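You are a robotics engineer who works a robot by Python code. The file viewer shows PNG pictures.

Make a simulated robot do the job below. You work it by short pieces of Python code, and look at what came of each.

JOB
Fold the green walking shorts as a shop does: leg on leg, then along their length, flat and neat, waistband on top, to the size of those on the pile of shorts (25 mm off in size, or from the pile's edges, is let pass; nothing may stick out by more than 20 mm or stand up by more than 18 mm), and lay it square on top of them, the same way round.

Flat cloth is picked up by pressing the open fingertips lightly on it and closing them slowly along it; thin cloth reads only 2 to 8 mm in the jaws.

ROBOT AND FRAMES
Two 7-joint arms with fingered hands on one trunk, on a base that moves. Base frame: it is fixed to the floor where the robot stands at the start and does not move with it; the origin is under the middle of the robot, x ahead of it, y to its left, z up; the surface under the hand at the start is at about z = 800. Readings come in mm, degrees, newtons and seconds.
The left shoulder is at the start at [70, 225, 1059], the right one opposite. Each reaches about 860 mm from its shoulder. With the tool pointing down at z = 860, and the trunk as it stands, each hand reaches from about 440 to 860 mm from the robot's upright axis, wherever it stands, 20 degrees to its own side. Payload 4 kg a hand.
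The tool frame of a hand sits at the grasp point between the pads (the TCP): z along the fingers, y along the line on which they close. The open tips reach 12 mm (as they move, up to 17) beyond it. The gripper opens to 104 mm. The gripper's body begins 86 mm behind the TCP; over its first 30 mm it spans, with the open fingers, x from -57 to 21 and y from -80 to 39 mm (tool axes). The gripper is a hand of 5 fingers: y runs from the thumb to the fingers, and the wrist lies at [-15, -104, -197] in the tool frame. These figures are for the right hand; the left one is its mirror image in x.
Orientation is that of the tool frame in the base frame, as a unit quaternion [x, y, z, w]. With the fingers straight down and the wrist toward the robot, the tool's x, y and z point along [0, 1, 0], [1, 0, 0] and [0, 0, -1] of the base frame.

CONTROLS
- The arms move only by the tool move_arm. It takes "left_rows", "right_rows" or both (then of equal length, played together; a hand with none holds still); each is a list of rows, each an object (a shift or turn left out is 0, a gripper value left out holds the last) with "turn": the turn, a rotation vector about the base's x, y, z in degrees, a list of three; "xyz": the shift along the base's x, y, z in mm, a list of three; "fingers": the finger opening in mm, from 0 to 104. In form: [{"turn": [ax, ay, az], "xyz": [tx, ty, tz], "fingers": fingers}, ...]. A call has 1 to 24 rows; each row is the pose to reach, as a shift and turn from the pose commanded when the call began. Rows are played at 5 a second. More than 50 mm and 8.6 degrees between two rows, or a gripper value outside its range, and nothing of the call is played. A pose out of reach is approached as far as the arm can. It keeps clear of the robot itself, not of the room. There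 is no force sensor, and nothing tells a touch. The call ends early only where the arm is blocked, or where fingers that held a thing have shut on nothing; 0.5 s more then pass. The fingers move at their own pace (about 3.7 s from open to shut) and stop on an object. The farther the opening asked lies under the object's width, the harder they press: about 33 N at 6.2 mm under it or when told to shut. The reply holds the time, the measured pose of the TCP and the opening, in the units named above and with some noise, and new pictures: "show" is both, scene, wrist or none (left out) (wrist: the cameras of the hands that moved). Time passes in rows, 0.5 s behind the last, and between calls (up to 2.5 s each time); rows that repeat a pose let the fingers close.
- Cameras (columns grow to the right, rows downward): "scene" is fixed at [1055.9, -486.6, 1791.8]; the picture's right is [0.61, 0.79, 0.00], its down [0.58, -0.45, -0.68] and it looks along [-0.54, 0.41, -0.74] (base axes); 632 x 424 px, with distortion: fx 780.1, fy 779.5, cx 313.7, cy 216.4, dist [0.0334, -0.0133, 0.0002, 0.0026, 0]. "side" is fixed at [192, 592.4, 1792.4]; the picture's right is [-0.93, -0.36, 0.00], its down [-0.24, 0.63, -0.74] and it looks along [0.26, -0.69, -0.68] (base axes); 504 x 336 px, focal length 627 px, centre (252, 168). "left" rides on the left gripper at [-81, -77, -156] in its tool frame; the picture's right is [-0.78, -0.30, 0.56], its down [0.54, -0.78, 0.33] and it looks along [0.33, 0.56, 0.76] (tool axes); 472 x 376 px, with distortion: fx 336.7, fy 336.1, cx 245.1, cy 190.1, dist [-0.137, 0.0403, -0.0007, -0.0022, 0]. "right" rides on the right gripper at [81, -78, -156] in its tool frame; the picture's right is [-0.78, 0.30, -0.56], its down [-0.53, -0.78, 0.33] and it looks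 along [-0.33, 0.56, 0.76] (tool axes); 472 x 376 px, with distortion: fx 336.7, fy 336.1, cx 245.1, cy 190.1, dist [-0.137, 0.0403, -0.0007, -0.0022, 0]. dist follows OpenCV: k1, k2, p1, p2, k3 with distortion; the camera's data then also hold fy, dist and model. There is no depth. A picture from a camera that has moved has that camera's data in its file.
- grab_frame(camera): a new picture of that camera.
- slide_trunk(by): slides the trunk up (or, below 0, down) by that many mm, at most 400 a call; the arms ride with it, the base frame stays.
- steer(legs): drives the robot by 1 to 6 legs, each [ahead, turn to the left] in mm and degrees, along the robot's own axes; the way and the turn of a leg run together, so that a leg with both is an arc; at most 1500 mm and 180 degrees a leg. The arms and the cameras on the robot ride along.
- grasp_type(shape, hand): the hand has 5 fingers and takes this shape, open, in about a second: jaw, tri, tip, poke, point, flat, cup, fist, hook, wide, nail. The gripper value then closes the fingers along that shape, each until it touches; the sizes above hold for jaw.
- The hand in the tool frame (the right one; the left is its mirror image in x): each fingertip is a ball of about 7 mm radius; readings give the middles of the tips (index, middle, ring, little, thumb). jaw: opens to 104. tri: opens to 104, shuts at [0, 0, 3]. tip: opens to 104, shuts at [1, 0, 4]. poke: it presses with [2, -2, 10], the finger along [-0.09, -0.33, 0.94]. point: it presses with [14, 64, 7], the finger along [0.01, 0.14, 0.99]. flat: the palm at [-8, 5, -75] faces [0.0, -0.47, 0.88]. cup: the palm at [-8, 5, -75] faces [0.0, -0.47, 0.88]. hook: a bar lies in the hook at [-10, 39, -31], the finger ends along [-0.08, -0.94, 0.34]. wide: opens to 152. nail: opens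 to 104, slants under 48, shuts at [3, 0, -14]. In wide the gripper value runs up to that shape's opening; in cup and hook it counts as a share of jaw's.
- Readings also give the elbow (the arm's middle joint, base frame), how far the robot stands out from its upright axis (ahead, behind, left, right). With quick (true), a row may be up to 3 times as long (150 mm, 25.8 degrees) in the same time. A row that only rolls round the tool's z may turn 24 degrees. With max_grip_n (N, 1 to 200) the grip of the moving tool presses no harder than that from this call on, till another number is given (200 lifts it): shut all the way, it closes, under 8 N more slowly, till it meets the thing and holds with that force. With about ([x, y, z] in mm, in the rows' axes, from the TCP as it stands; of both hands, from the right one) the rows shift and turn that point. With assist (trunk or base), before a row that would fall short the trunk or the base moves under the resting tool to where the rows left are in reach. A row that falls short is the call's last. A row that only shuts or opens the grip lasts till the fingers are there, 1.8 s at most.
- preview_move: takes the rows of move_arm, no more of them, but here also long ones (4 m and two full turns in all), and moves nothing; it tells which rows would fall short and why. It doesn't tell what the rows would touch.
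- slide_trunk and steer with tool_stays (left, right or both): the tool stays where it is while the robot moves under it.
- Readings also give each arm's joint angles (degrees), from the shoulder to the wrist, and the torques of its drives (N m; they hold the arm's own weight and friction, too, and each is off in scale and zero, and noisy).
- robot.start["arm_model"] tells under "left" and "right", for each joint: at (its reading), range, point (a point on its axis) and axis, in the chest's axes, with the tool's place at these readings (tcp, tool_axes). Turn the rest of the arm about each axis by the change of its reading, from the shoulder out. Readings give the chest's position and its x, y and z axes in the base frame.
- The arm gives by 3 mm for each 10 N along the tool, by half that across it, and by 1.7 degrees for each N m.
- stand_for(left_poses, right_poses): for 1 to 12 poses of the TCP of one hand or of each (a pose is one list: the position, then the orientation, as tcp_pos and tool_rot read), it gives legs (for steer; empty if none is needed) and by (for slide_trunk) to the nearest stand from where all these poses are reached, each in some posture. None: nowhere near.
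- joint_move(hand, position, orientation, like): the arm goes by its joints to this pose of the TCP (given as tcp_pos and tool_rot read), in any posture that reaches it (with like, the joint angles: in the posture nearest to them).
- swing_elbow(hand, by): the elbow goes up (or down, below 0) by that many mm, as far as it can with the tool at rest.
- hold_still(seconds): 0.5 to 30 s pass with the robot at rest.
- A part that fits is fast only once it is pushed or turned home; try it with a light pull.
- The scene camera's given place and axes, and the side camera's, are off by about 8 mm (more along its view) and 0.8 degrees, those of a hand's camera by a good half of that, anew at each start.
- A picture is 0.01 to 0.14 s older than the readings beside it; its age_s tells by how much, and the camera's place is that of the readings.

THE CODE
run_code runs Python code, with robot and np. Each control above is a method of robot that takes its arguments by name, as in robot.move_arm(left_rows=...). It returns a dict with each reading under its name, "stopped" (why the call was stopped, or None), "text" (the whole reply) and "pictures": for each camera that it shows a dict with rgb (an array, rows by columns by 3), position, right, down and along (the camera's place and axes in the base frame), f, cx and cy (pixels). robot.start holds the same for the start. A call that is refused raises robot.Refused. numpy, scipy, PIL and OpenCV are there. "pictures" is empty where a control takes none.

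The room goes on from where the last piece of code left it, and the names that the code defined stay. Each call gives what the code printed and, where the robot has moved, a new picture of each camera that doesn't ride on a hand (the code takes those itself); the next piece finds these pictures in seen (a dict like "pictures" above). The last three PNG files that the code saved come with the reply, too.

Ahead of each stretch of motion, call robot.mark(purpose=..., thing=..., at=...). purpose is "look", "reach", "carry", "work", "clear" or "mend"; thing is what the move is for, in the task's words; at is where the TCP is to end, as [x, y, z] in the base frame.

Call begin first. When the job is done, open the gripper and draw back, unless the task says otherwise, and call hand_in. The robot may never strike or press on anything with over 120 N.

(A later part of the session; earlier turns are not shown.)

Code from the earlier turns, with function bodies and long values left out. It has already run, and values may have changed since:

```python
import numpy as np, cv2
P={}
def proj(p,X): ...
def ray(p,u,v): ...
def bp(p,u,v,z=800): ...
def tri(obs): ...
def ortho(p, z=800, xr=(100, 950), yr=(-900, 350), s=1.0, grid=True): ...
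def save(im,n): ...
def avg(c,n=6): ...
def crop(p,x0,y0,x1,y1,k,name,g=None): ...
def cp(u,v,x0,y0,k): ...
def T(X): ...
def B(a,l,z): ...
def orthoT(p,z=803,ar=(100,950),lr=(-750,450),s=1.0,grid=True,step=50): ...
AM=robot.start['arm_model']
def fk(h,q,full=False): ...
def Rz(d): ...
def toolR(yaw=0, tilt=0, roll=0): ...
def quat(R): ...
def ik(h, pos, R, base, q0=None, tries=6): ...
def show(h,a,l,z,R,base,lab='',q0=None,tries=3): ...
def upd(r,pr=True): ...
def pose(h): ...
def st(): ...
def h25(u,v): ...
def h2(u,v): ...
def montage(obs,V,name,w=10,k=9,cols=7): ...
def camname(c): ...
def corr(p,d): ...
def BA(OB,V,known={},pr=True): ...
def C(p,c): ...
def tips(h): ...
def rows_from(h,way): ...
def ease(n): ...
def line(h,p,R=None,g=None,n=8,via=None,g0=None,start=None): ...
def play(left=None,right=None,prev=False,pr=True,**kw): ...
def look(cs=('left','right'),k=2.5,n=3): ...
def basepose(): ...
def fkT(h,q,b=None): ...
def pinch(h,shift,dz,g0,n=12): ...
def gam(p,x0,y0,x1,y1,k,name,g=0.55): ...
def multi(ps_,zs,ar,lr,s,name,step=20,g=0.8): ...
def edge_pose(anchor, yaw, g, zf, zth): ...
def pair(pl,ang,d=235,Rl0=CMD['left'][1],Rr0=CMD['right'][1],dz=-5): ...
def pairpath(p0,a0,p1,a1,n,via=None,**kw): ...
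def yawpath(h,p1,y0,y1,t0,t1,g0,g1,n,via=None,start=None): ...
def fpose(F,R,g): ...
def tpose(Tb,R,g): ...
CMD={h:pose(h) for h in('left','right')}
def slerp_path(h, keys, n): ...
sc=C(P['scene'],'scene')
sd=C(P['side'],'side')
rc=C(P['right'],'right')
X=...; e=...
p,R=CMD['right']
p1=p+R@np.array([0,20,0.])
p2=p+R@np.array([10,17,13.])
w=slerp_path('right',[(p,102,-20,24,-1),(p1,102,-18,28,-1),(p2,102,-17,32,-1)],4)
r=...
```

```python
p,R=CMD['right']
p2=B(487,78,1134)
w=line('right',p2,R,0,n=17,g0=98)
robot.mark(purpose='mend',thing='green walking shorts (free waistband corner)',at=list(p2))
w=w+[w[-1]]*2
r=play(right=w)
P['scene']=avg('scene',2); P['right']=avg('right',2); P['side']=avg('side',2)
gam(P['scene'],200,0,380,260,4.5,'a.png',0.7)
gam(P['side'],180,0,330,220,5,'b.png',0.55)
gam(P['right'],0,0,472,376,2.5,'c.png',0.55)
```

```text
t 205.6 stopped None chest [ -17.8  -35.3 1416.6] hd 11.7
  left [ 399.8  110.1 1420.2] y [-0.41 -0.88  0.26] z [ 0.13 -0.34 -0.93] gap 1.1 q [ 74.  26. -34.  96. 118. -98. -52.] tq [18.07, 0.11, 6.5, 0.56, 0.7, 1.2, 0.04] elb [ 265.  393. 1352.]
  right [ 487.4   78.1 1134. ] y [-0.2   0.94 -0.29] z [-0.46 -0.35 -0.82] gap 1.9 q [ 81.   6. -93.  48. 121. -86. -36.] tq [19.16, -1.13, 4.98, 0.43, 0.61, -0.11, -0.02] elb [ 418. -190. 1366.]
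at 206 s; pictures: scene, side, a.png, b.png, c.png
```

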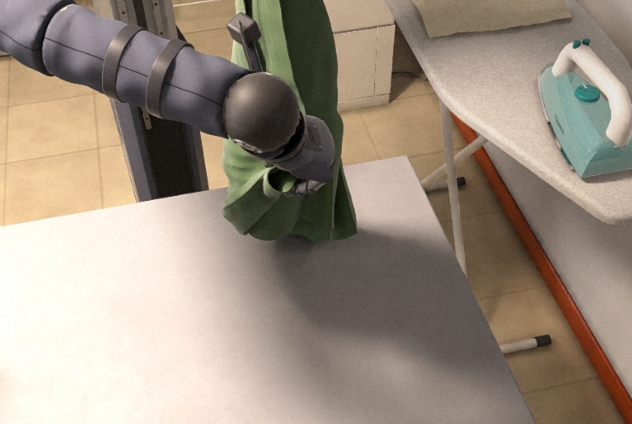

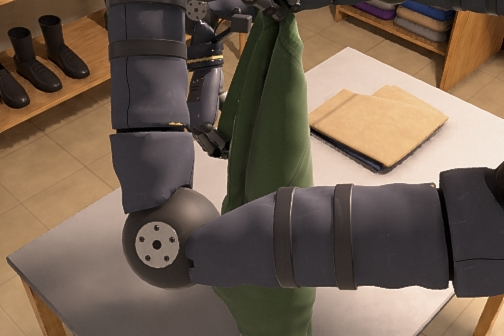

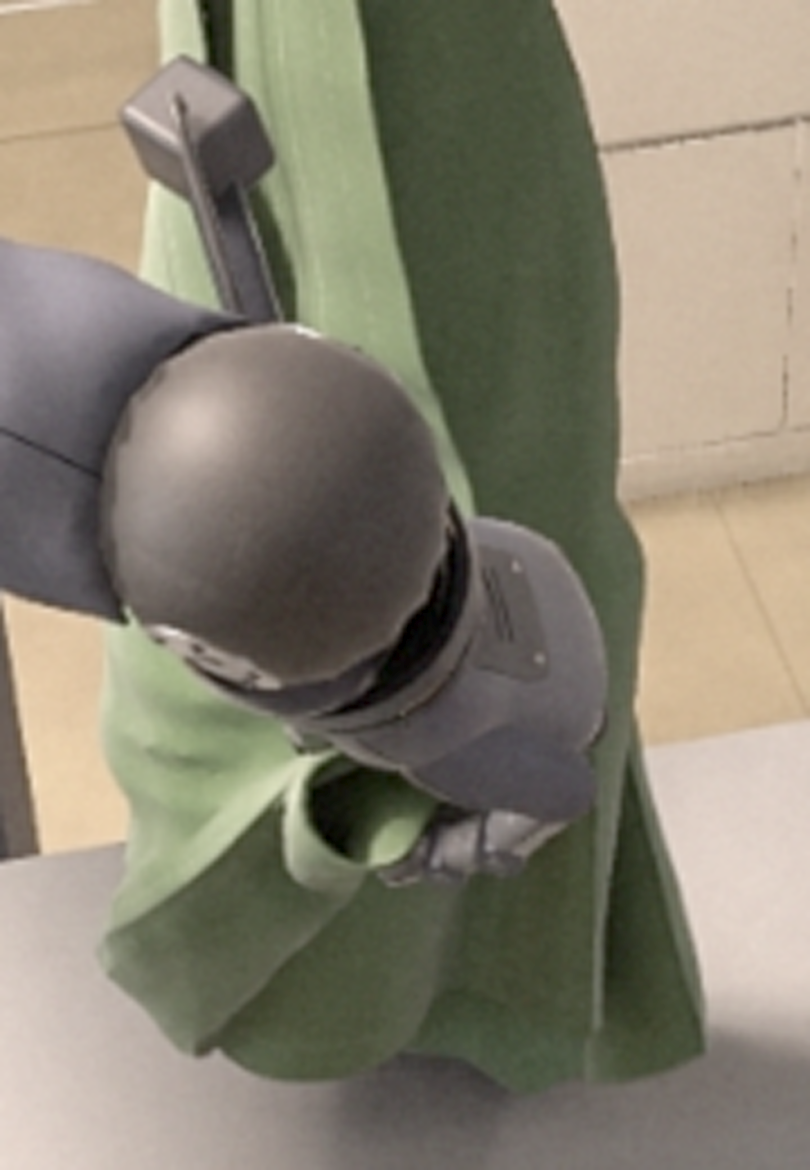

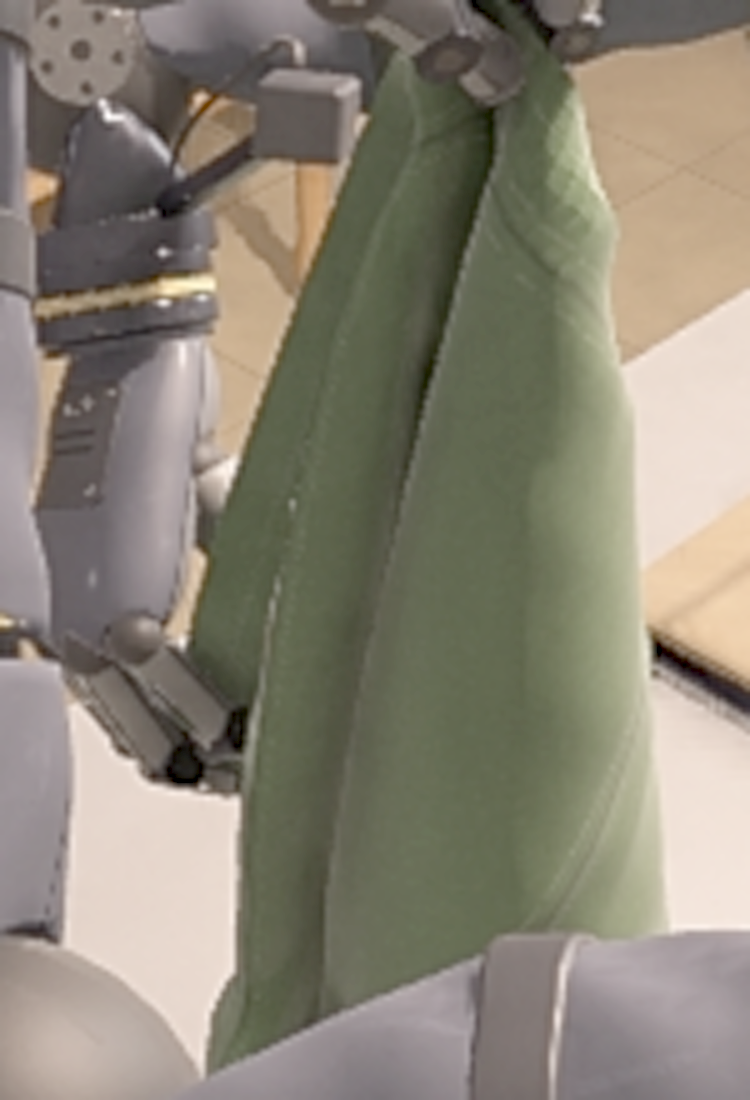

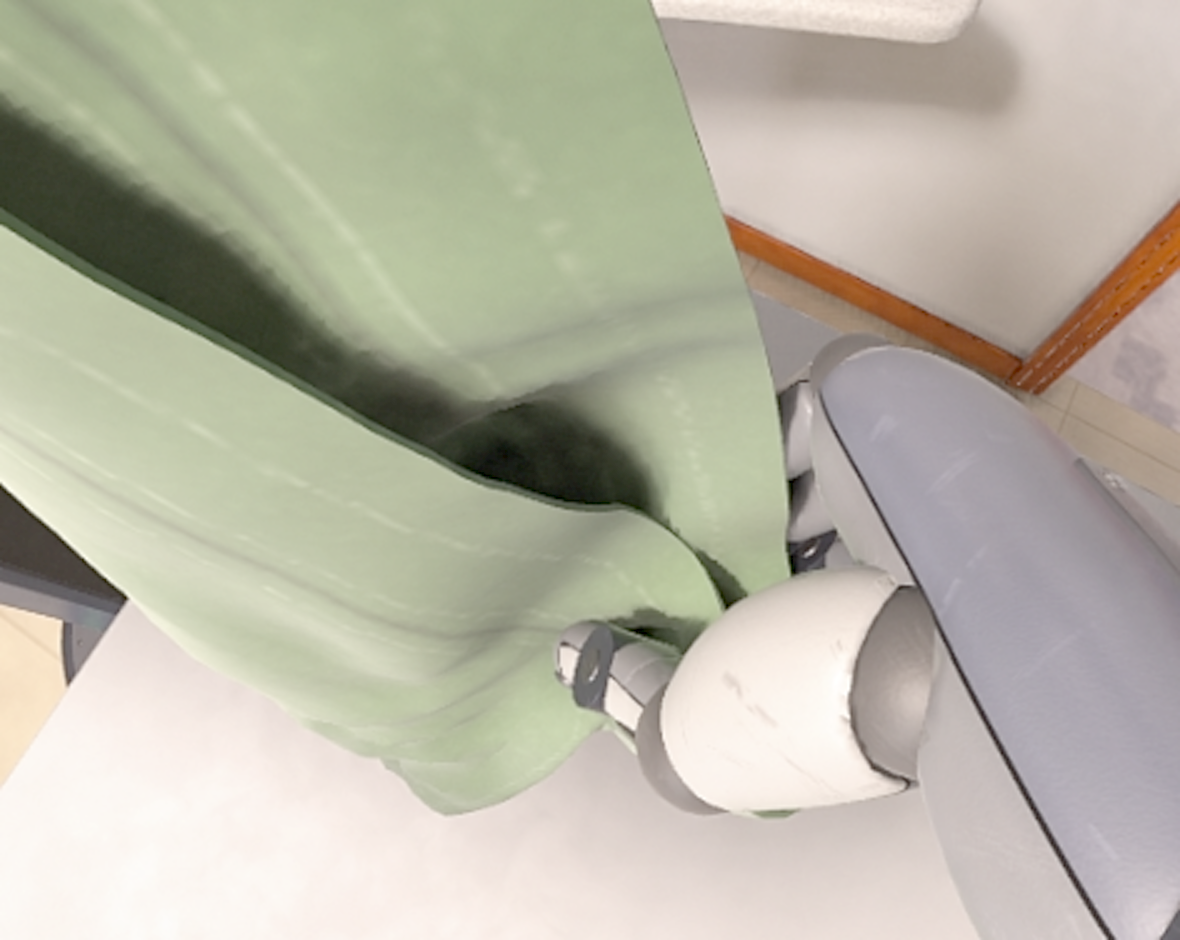

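```python
def hw(h): return [np.round(x) for x in np.array(AM[h]['range'])]
print(hw('left')); print(hw('right'))
wl=slerp_path('left',[(CMD['left'][0],-115,15,15,0),(B(450,140,1405),-75,15,10,0),(B(540,165,1375),-35,15,4,0),(B(640,175,1345),0,15,0,0)],24)
wr=slerp_path('right',[(CMD['right'][0],102,-17,32,0),(B(555,0,1175),70,-6,20,0),(B(615,-95,1255),35,6,8,0),(B(640,-135,1345),0,15,0,0)],24)
print(np.round([np.linalg.norm(a[0]-b[0]) for a,b in zip(wl,wr)]))
r=play(left=wl,right=wr,prev=True)
```

```text
[array([-66., 170.]), array([-23., 147.]), array([-147.,  147.]), array([  2., 144.]), array([-164.,  164.]), array([-115.,  115.]), array([-172.,  172.])]
[array([-66., 170.]), array([-23., 147.]), array([-147.,  147.]), array([  2., 144.]), array([-164.,  164.]), array([-115.,  115.]), array([-172.,  172.])]
[300. 299. 298. 296. 294. 292. 291. 289. 289. 288. 288. 289. 291. 293.
 295. 296. 298. 300. 301. 303. 305. 307. 309. 310.]
every row is in reach
left fingertips at the last pose, as now bent (base frame): [[669.0, -101.0, 1343.0], [660.0, -79.0, 1346.0], [671.0, -64.0, 1345.0], [674.0, -50.0, 1358.0], [658.0, -95.0, 1348.0]]
right fingertips at the last pose, as now bent (base frame): [[549.0, -372.0, 1344.0], [537.0, -388.0, 1344.0], [528.0, -401.0, 1346.0], [522.0, -414.0, 1358.0], [536.0, -372.0, 1343.0]]
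at 206 s; pictures: scene, side
```

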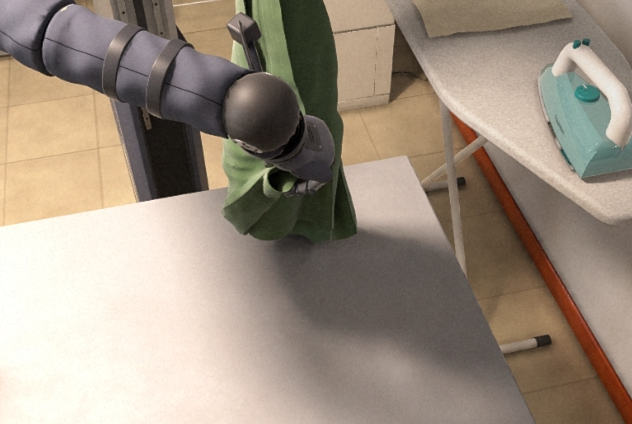

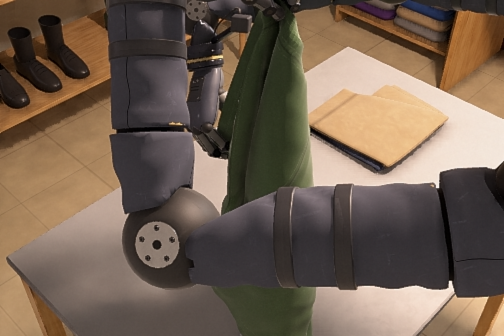

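```python
robot.mark(purpose='mend',thing='green walking shorts (spread by the waistband)',at=list(wr[-1][0]))
r=play(left=wl[:12],right=wr[:12])
look(('left','right'),2,1)
```

```text
t 209.9 stopped None chest [ -17.8  -35.8 1413.7] hd 11.7
  left [ 490.7  152.7 1391.6] y [ 0.55 -0.79  0.26] z [ 0.25 -0.14 -0.96] gap 0.4 q [ 74.  36. -40. 105.  84. -79.  -8.] tq [17.54, 0.96, 7.41, 0.61, -0.1, 1.27, 0.09] elb [ 227.  435. 1352.]
  right [ 588.6  -51.1 1210.7] y [0.61 0.8  0.  ] z [-0.18  0.14 -0.97] gap 0.4 q [ 92.  46. -95.  90. 103. -49.   2.] tq [16.46, -0.2, 7.36, -0.19, 0.05, 0.79, -0.02] elb [ 378. -413. 1418.]
at 212 s; pictures: scene, side, a.png, b.png
```

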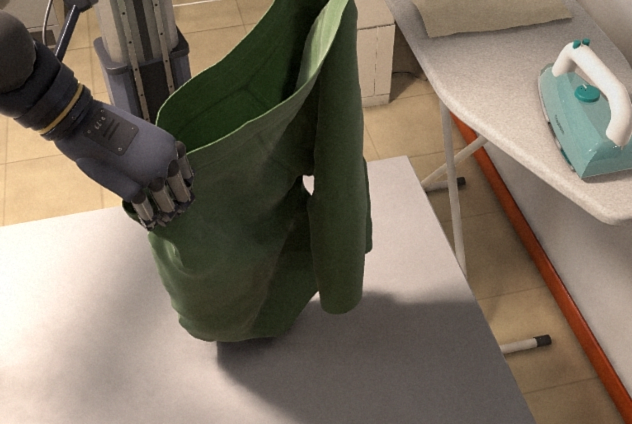

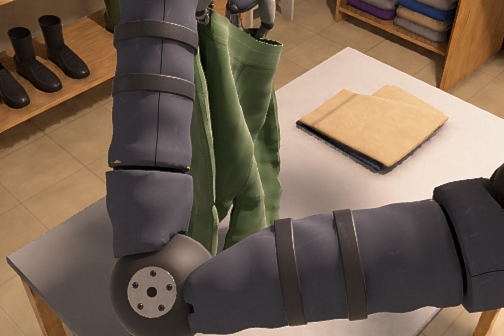

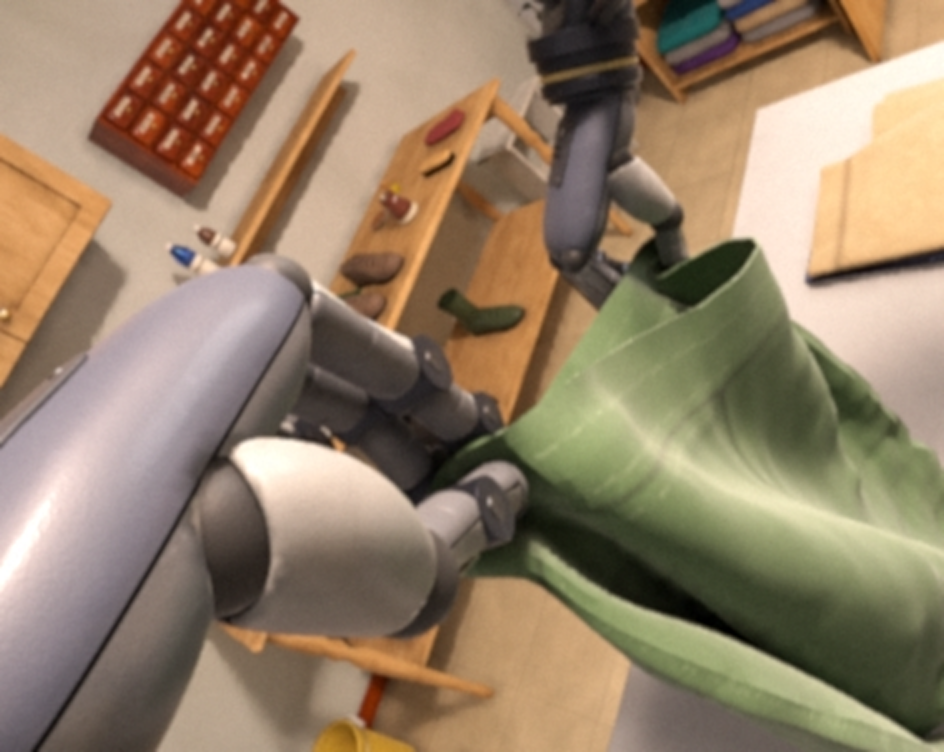

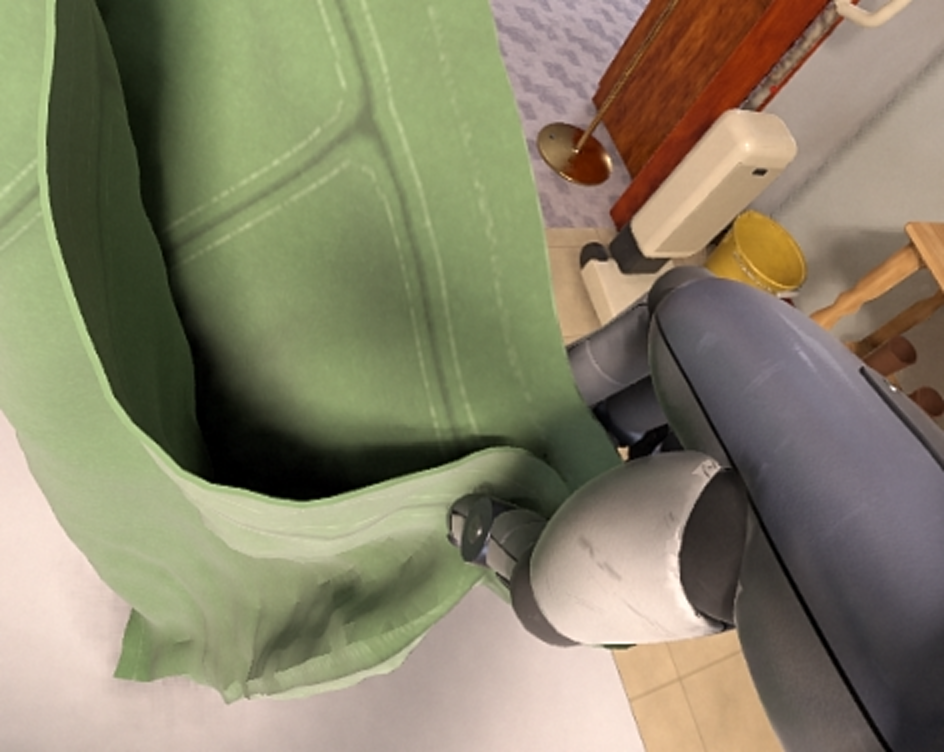

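```python
r=play(left=wl[12:],right=wr[12:])
look(('left','right'),2,1)
```

```text
t 218.3 stopped None chest [ -17.7  -35.5 1416.4] hd 11.7
  left [ 639.3  171.5 1345.7] y [ 0.97 -0.    0.26] z [ 0.26 -0.01 -0.97] gap 0.0 q [ 77.  22. -54.  87.  40. -80.  39.] tq [20.19, 3.49, 7.65, 0.2, -1.81, -0.02, -0.16] elb [ 283.  368. 1359.]
  right [ 640.3 -133.2 1345.8] y [ 0.96 -0.    0.27] z [ 0.27 -0.   -0.96] gap 0.0 q [110.  49. -99. 107.  54. -75.  75.] tq [15.83, 0.5, 5.96, -3.22, -1.48, -0.81, -0.03] elb [ 357. -430. 1492.]
at 221 s; pictures: scene, side, a.png, b.png
```

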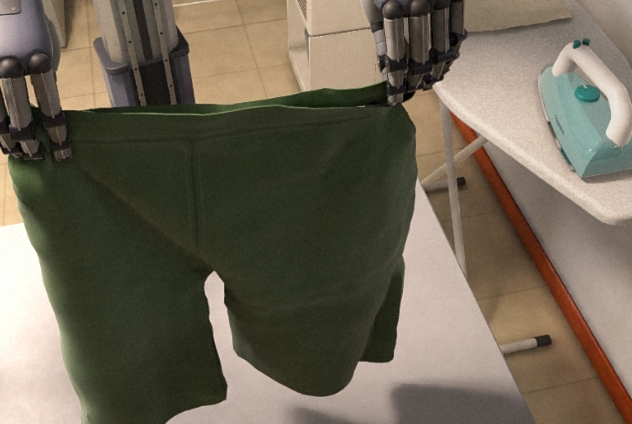

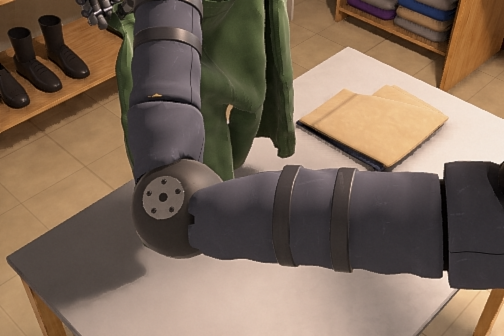

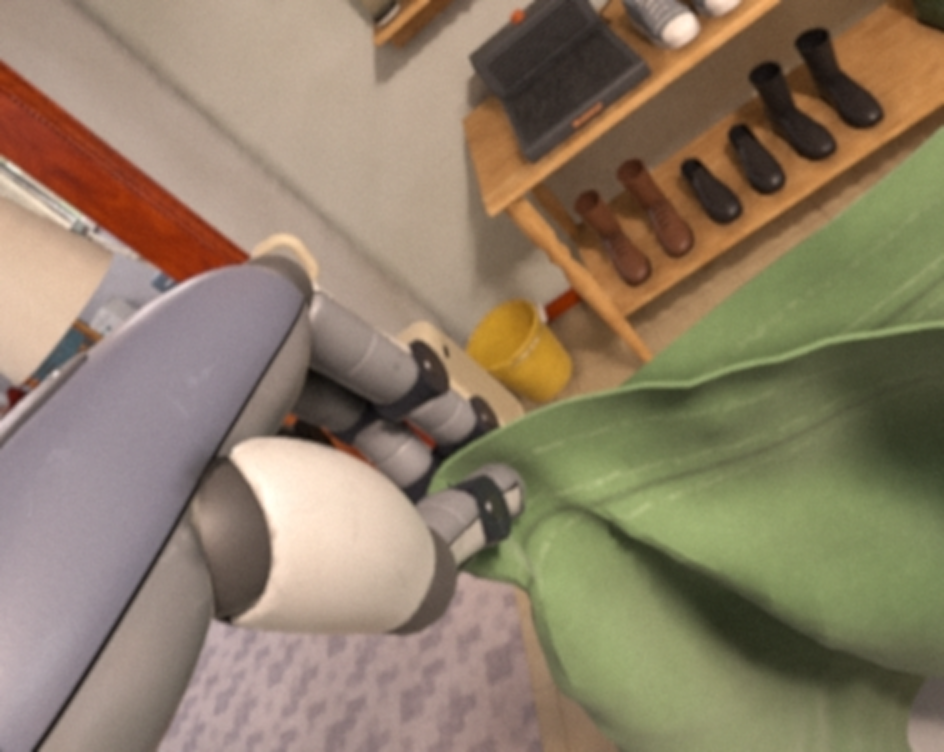

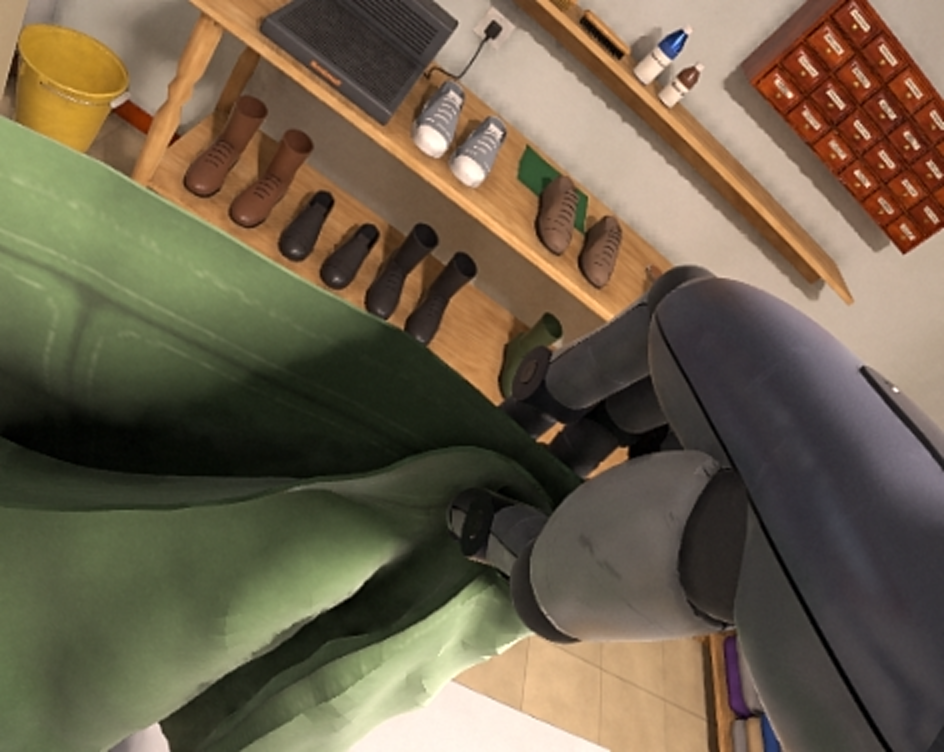

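```python
P['scene']=avg('scene',3); P['side']=avg('side',3)
gam(P['scene'],0,0,480,424,2.5,'a.png',0.55)
gam(P['side'],80,0,330,200,5,'b.png',0.6)
st()
```

```text
t 218.3 stopped None chest [ -17.7  -35.5 1416.4] hd 11.7
  left [ 639.3  171.5 1345.7] y [ 0.97 -0.    0.26] z [ 0.26 -0.01 -0.97] gap 0.0 q [ 77.  22. -54.  87.  40. -80.  39.] tq [20.19, 3.49, 7.65, 0.2, -1.81, -0.02, -0.16] elb [ 283.  368. 1359.]
  right [ 640.3 -133.2 1345.8] y [ 0.96 -0.    0.27] z [ 0.27 -0.   -0.96] gap 0.0 q [110.  49. -99. 107.  54. -75.  75.] tq [15.83, 0.5, 5.96, -3.22, -1.48, -0.81, -0.03] elb [ 357. -430. 1492.]
at 221 s; pictures: a.png, b.png
```

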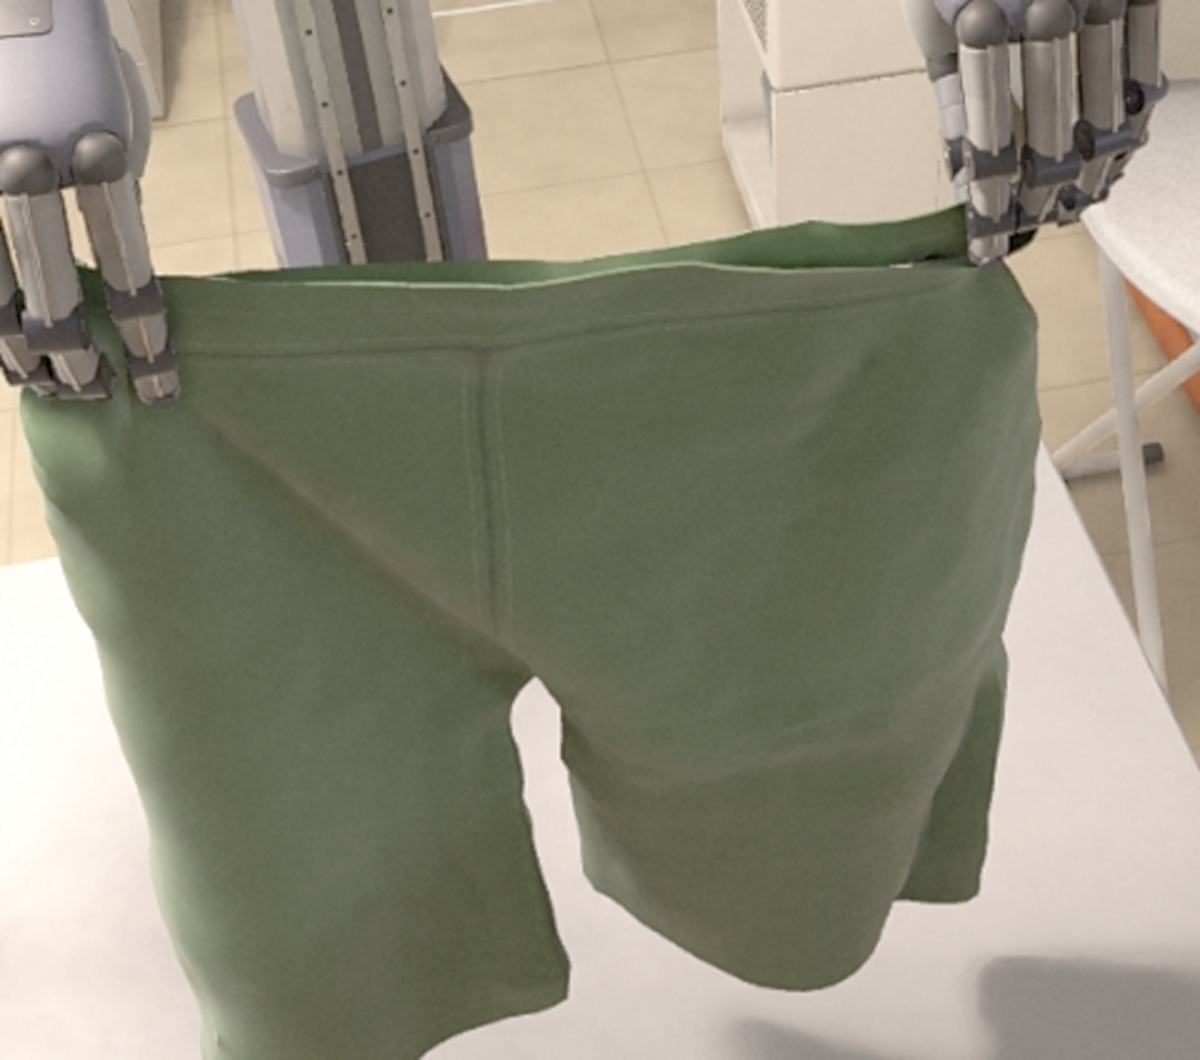

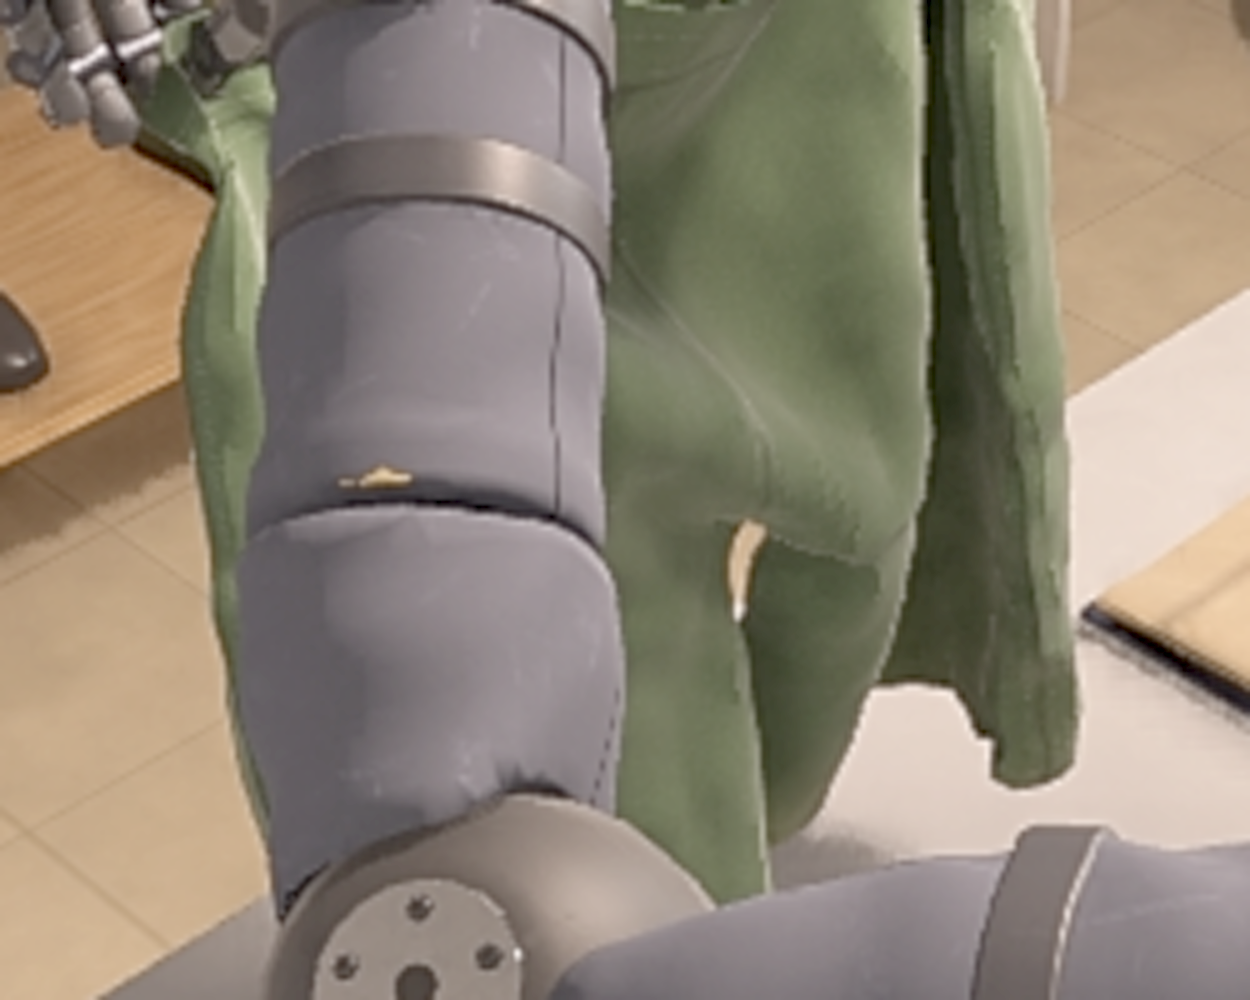

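```python
def marg(h,plist,base,q0):
    worst=99;E=0;q=q0;els=[]
    for (a,l,z,R) in plist:
        q,e,m,el=ik(h,B(a,l,z),R,base,q,1); worst=min(worst,m); E=max(E,e); els.append(el)
    return E,worst,els
Lfold=[(590,320,812,toolR(-76,2,20)),(590,20,1090,toolR(-90,15,25)),(590,-290,830,toolR(-95,25,30))]
Rfold=[(170,205,812,toolR(100,-2,0)),(170,20,990,toolR(90,-15,0)),(170,-170,830,toolR(80,-30,0))]
qL=np.array([50,25,-30,80,90,-70,-20.]); qR=np.array([40,25,-30,90,100,-70,-20.])
for hd in (-10,-25,-40):
  for a in (-130,-200,-270):
    for l in (-30,50,130):
        b=(a,l,hd,1200)
        e1,m1,el1=marg('left',Lfold,b,qL); e2,m2,el2=marg('right',Rfold,b,qR)
        print(b,'L %.0f %.0f  R %.0f %.0f'%(e1,m1,e2,m2),np.round(el1[0]))
```

```text
(-130, -30, -10, 1200) L 20 5  R 0 7 [ 210.  346. 1034.]
(-130, 50, -10, 1200) L 56 2  R 0 17 [ 201.  415. 1012.]
(-130, 130, -10, 1200) L 101 0  R 0 11 [ 208.  481. 1009.]
(-200, -30, -10, 1200) L 70 5  R 0 4 [ 202.  291. 1098.]
(-200, 50, -10, 1200) L 105 3  R 0 17 [ 212.  337. 1097.]
(-200, 130, -10, 1200) L 148 0  R 0 26 [ 214.  386. 1083.]
(-270, -30, -10, 1200) L 122 5  R 8 0 [ 138.  277. 1100.]
(-270, 50, -10, 1200) L 156 5  R 0 13 [ 146.  324. 1099.]
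(-270, 130, -10, 1200) L 197 0  R 0 24 [ 151.  369. 1098.]
(-130, -30, -25, 1200) L 0 35  R 26 0 [ 206.  362. 1025.]
(-130, 50, -25, 1200) L 5 5  R 0 7 [ 202.  434. 1012.]
(-130, 130, -25, 1200) L 47 5  R 0 19 [ 213.  500. 1008.]
(-200, -30, -25, 1200) L 21 5  R 45 0 [ 241.  282. 1097.]
(-200, 50, -25, 1200) L 53 5  R 0 1 [ 206.  370. 1037.]
(-200, 130, -25, 1200) L 93 5  R 0 14 [ 202.  434. 1017.]
(-270, -30, -25, 1200) L 72 5  R 70 0 [ 179.  266. 1100.]
(-270, 50, -25, 1200) L 103 5  R 23 0 [ 190.  313. 1098.]
(-270, 130, -25, 1200) L 142 5  R 0 6 [ 198.  357. 1097.]
(-130, -30, -40, 1200) L 0 41  R 66 0 [ 213.  328. 1013.]
(-130, 50, -40, 1200) L 0 44  R 22 0 [201. 398. 993.]
(-130, 130, -40, 1200) L 0 20  R 0 6 [206. 468. 986.]
(-200, -30, -40, 1200) L 0 20  R 95 0 [ 240.  279. 1067.]
(-200, 50, -40, 1200) L 6 5  R 50 0 [ 205.  370. 1029.]
(-200, 130, -40, 1200) L 41 5  R 8 0 [ 202.  441. 1016.]
(-270, -30, -40, 1200) L 37 5  R 126 0 [ 206.  245. 1100.]
(-270, 50, -40, 1200) L 55 5  R 82 0 [ 220.  295. 1097.]
(-270, 130, -40, 1200) L 90 5  R 42 0 [ 213.  357. 1065.]
at 221 s; pictures: none, as the robot has not moved
```

```python
wl=slerp_path('left',[(CMD['left'][0],0,15,0,0),(B(690,172,1330),-18,11,0,0),(B(740,170,1315),-35,8,0,0)],10)
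wr=slerp_path('right',[(CMD['right'][0],0,15,0,0),(B(690,-128,1330),20,11,0,0),(B(740,-128,1315),38,8,0,0)],10)
r=play(left=wl,right=wr,prev=True)
if 'every row' in r['text']:
    robot.mark(purpose='mend',thing='green walking shorts (lay out flat)',at=list(wr[-1][0]))
    r=play(left=wl,right=wr)
    P['scene']=avg('scene',1); P['side']=avg('side',1); P['left']=avg('left',1); P['right']=avg('right',1)
    gam(P['scene'],0,0,560,424,2,'a.png',0.55)
    gam(P['side'],40,0,330,240,4,'b.png',0.6)
    save(np.hstack([cv2.resize(P[c]['rgb'],None,fx=1.6,fy=1.6) for c in('left','right')]),'c.png')
```

```text
every row is in reach
left fingertips at the last pose, as now bent (base frame): [[750.0, -149.0, 1311.0], [755.0, -126.0, 1315.0], [772.0, -120.0, 1314.0], [784.0, -111.0, 1327.0], [745.0, -138.0, 1318.0]]
right fingertips at the last pose, as now bent (base frame): [[642.0, -397.0, 1312.0], [640.0, -418.0, 1313.0], [640.0, -433.0, 1315.0], [644.0, -447.0, 1327.0], [631.0, -405.0, 1315.0]]
t 225.2 stopped None chest [ -17.6  -35.8 1416. ] hd 11.7
  left [ 738.   168.7 1315.1] y [ 0.81 -0.57  0.14] z [ 0.12 -0.08 -0.99] gap 0.0 q [ 96.  -4. -61.   7.  90. -63. -42.] tq [23.71, 0.46, 2.28, 3.21, 0.45, 0.84, 0.03] elb [ 331.  228. 1458.]
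  right [ 741.  -129.5 1315. ] y [0.78 0.61 0.14] z [ 0.12  0.08 -0.99] gap 0.0 q [100.  42. -92.  67.  95. -51.  -1.] tq [19.22, -1.38, 7.15, -0.72, -0.09, 0.94, 0.04] elb [ 388. -392. 1458.]
at 227 s; pictures: scene, side, a.png, b.png, c.png
```

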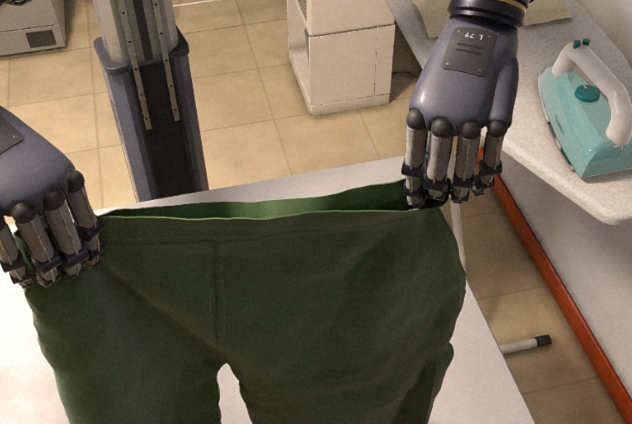

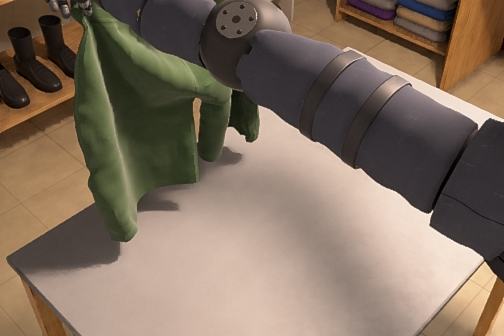

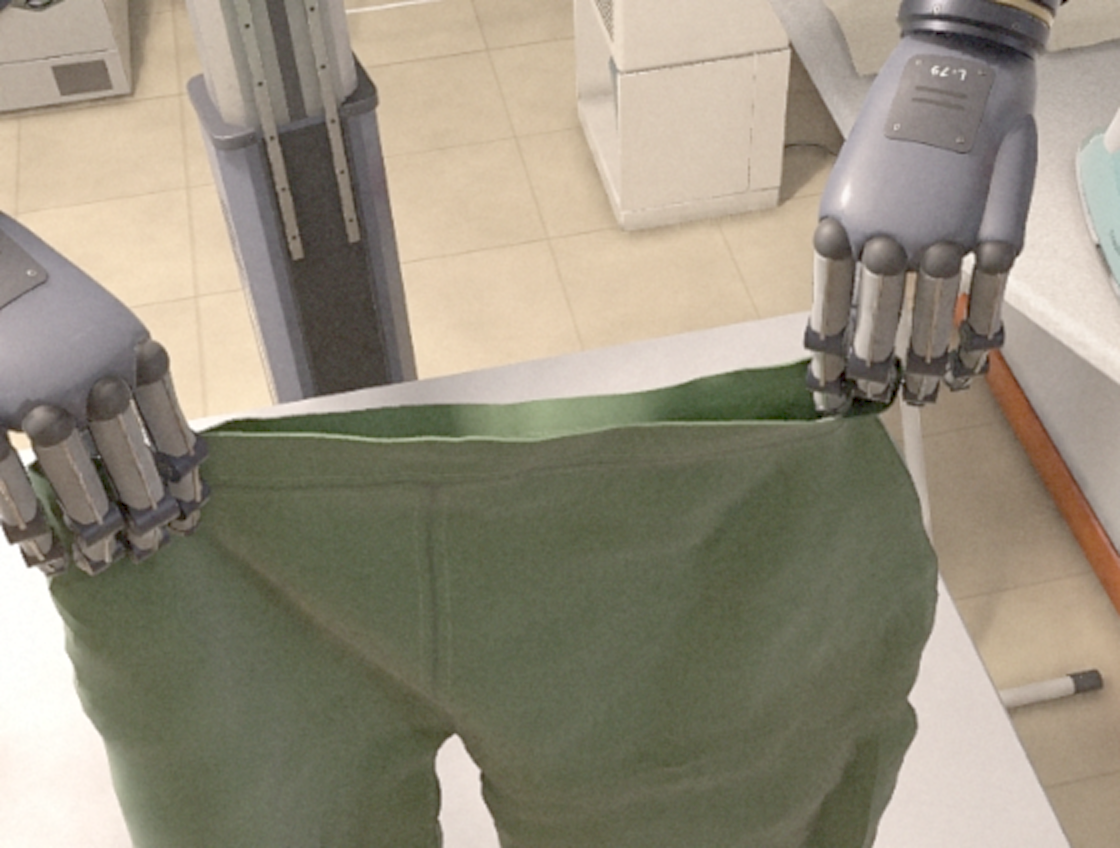

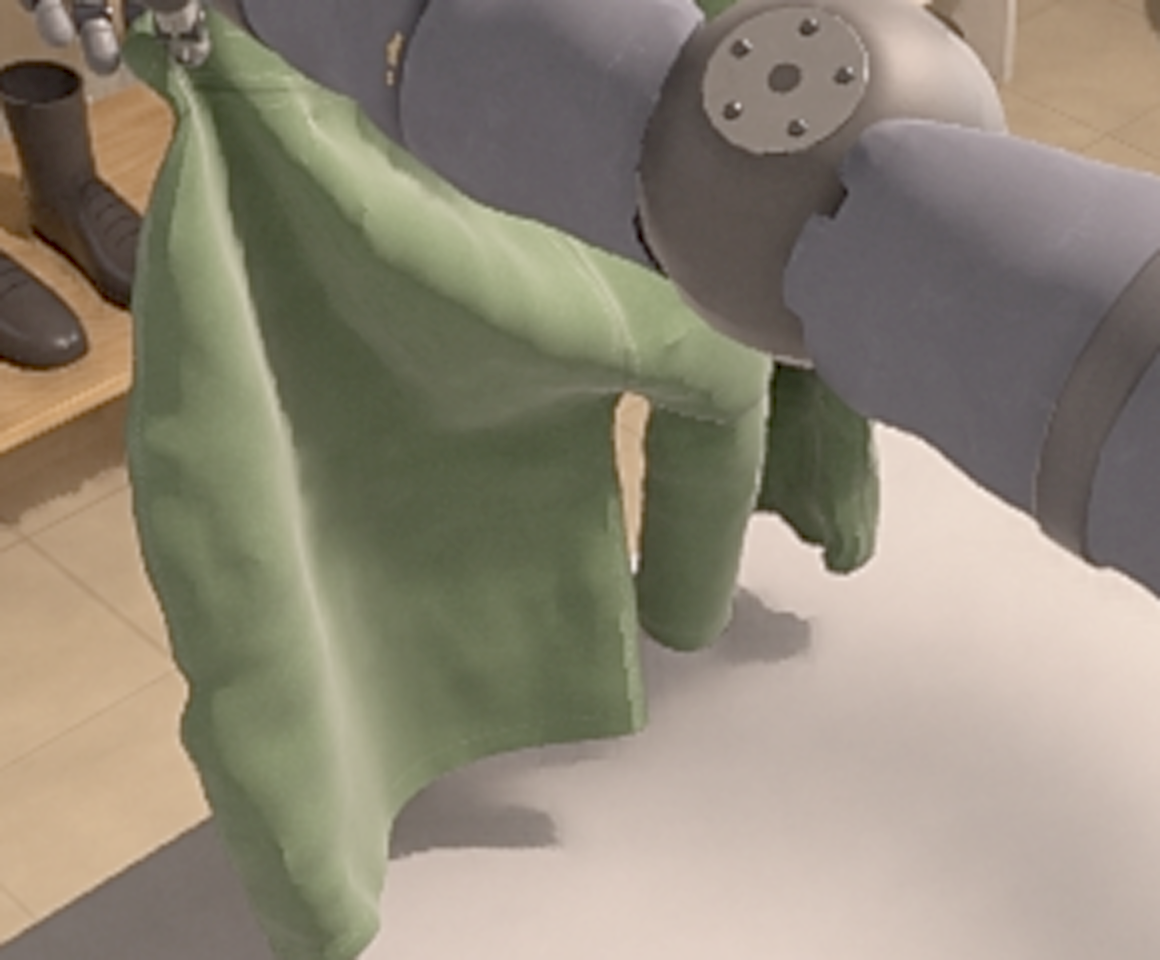

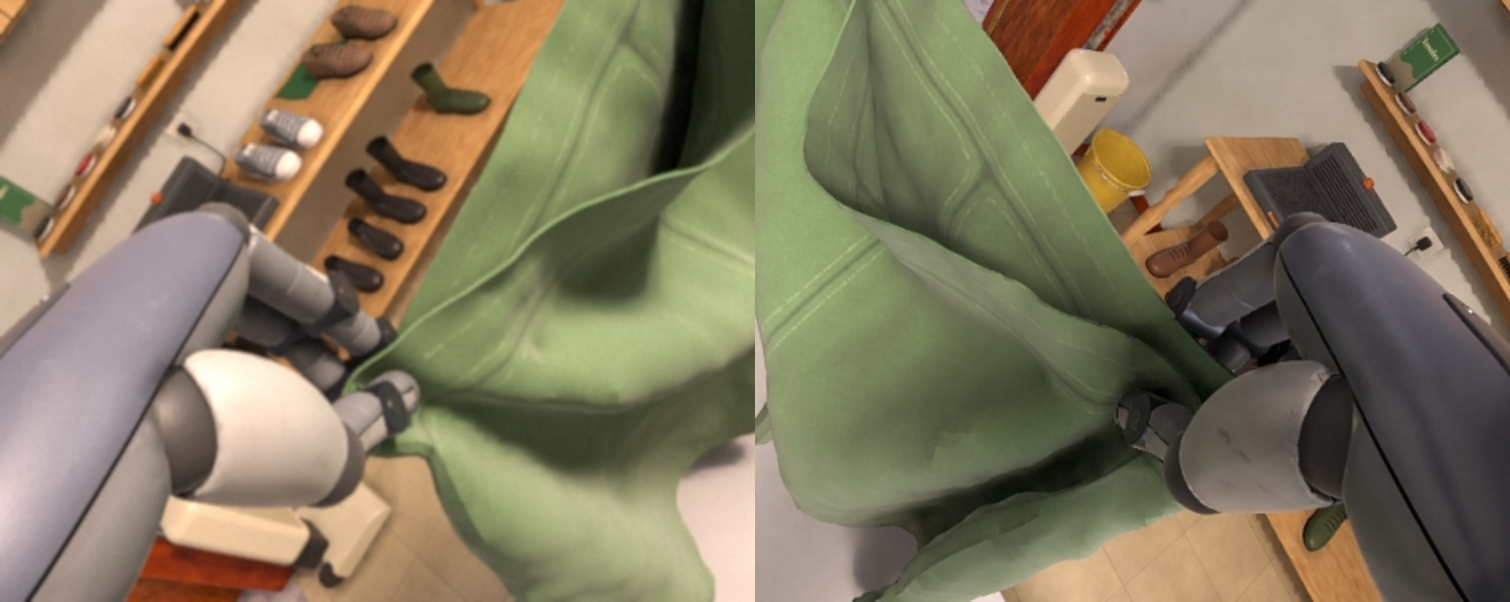

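```python
sd=C(P['side'],'side')
for nm,(u,v) in dict(Rflap=(845,572),Rridge=(690,650),Linner=(640,732),Lflap=(330,968),Lvalley=(400,800)).items():
    for z in (830,860,890):
        print(nm,z,np.round(T(bp(sd,40+u/4-.4,v/4-.4,z))),end=' | ')
    print()
gam(P['right'],0,150,330,376,4,'a.png',0.7)
```

```text
Rflap 830 [ 737. -202.  830.] | Rflap 860 [ 713. -176.  860.] | Rflap 890 [ 688. -150.  890.] | 
Rridge 830 [753. -90. 830.] | Rridge 860 [728. -68. 860.] | Rridge 890 [703. -45. 890.] | 
Linner 830 [724. -24. 830.] | Linner 860 [699.  -4. 860.] | Linner 890 [675.  17. 890.] | 
Lflap 830 [709. 201. 830.] | Lflap 860 [686. 214. 860.] | Lflap 890 [662. 227. 890.] | 
Lvalley 830 [778. 102. 830.] | Lvalley 860 [752. 118. 860.] | Lvalley 890 [726. 134. 890.] |
at 227 s; pictures: a.png
```

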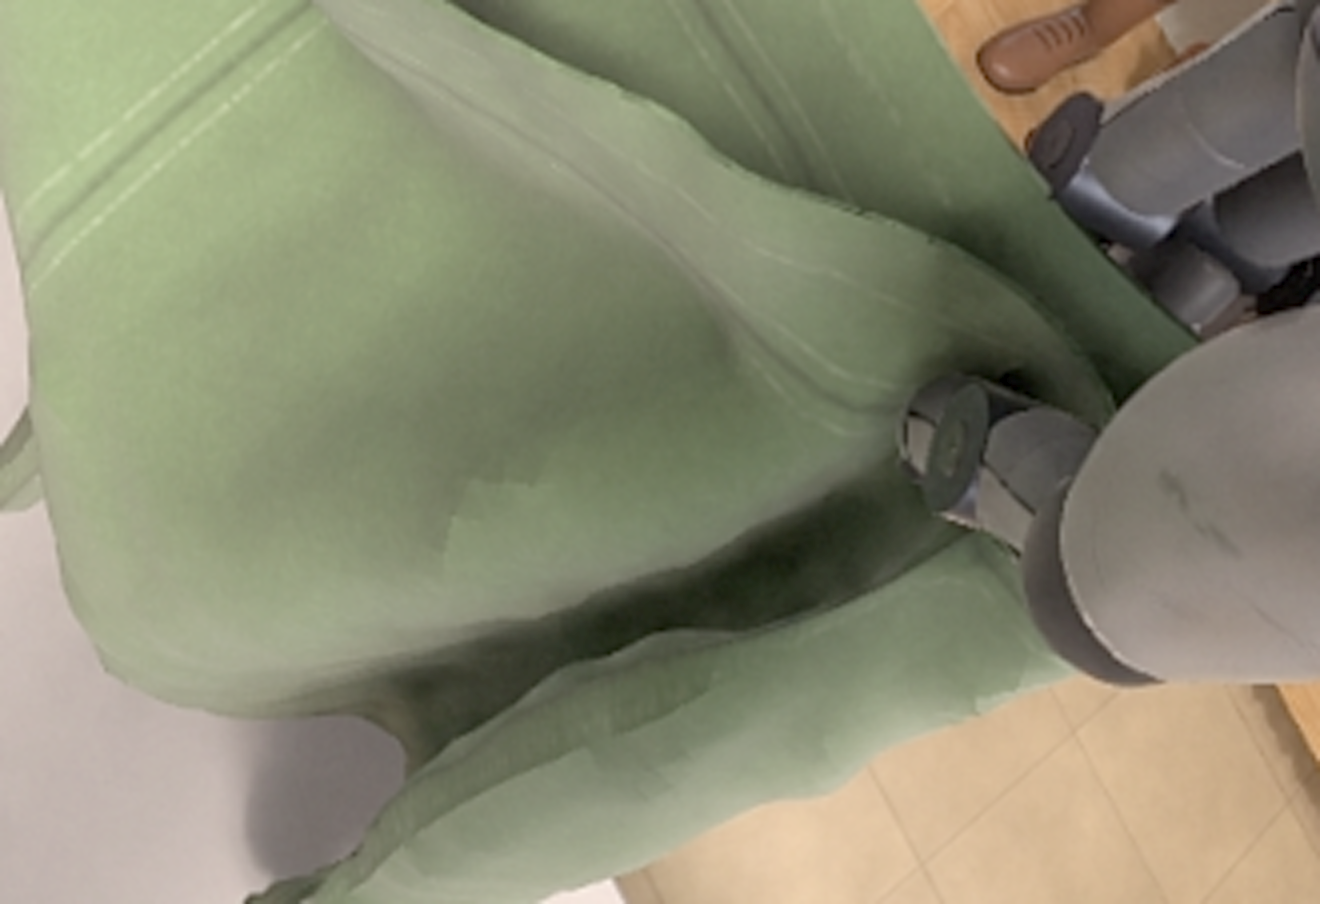

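```python
wl=slerp_path('left',[(CMD['left'][0],-35,8,0,0),(B(750,100,1318),-22,16,0,0),(B(755,40,1312),-15,22,0,0),(B(750,55,1298),-15,22,0,0),(B(740,110,1283),-15,22,0,0),(B(725,160,1268),-15,22,0,0)],22)
wr=slerp_path('right',[(CMD['right'][0],38,8,0,0),(B(750,-196,1300),25,16,0,0),(B(755,-254,1272),15,22,0,0),(B(750,-236,1236),15,22,0,0),(B(740,-180,1215),15,22,0,0),(B(725,-131,1203),15,22,0,0)],22)
print(np.round([np.linalg.norm(a[0]-b[0]) for a,b in zip(wl,wr)]))
r=play(left=wl,right=wr,prev=True)
def look3(box=(0,0,560,424),sbox=(0,0,330,260)):
    for c in P: P[c]=avg(c,2)
    gam(P['scene'],*box,2,'a.png',0.6)
    gam(P['side'],*sbox,3.5,'b.png',0.65)
    save(np.hstack([cv2.resize(P[c]['rgb'],None,fx=1.6,fy=1.6) for c in('left','right')]),'c.png')
if 'every row' in r['text']:
    robot.mark(purpose='mend',thing='green walking shorts (lay out flat)',at=list(wr[-1][0]))
    r=play(left=wl,right=wr); look3()
```

```text
[298. 297. 297. 297. 297. 296. 296. 296. 297. 297. 298. 298. 298. 297.
 298. 298. 298. 298. 298. 298. 298. 298.]
every row is in reach
left fingertips at the last pose, as now bent (base frame): [[738.0, -151.0, 1268.0], [735.0, -127.0, 1268.0], [748.0, -115.0, 1268.0], [755.0, -101.0, 1280.0], [729.0, -142.0, 1271.0]]
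right fingertips at the last pose, as now bent (base frame): [[630.0, -399.0, 1203.0], [620.0, -417.0, 1202.0], [614.0, -431.0, 1204.0], [610.0, -446.0, 1216.0], [617.0, -403.0, 1203.0]]
t 233.7 stopped None chest [ -17.7  -35.2 1416.3] hd 11.7
  left [ 723.8  159.9 1267.8] y [ 0.9  -0.25  0.37] z [ 0.36 -0.09 -0.93] gap 0.0 q [ 83.  22. -78.  66.  58. -41.  25.] tq [22.48, -0.82, 8.15, 0.62, -0.32, 1.19, 0.0] elb [ 289.  363. 1382.]
  right [ 725.8 -131.7 1202.7] y [0.9  0.24 0.37] z [ 0.36  0.09 -0.93] gap 0.0 q [ 85.  49. -95.  91.  33. -43.  67.] tq [16.61, 0.92, 7.79, -0.09, -0.69, 0.49, -0.08] elb [ 369. -427. 1394.]
at 235 s; pictures: scene, side, a.png, b.png, c.png
```

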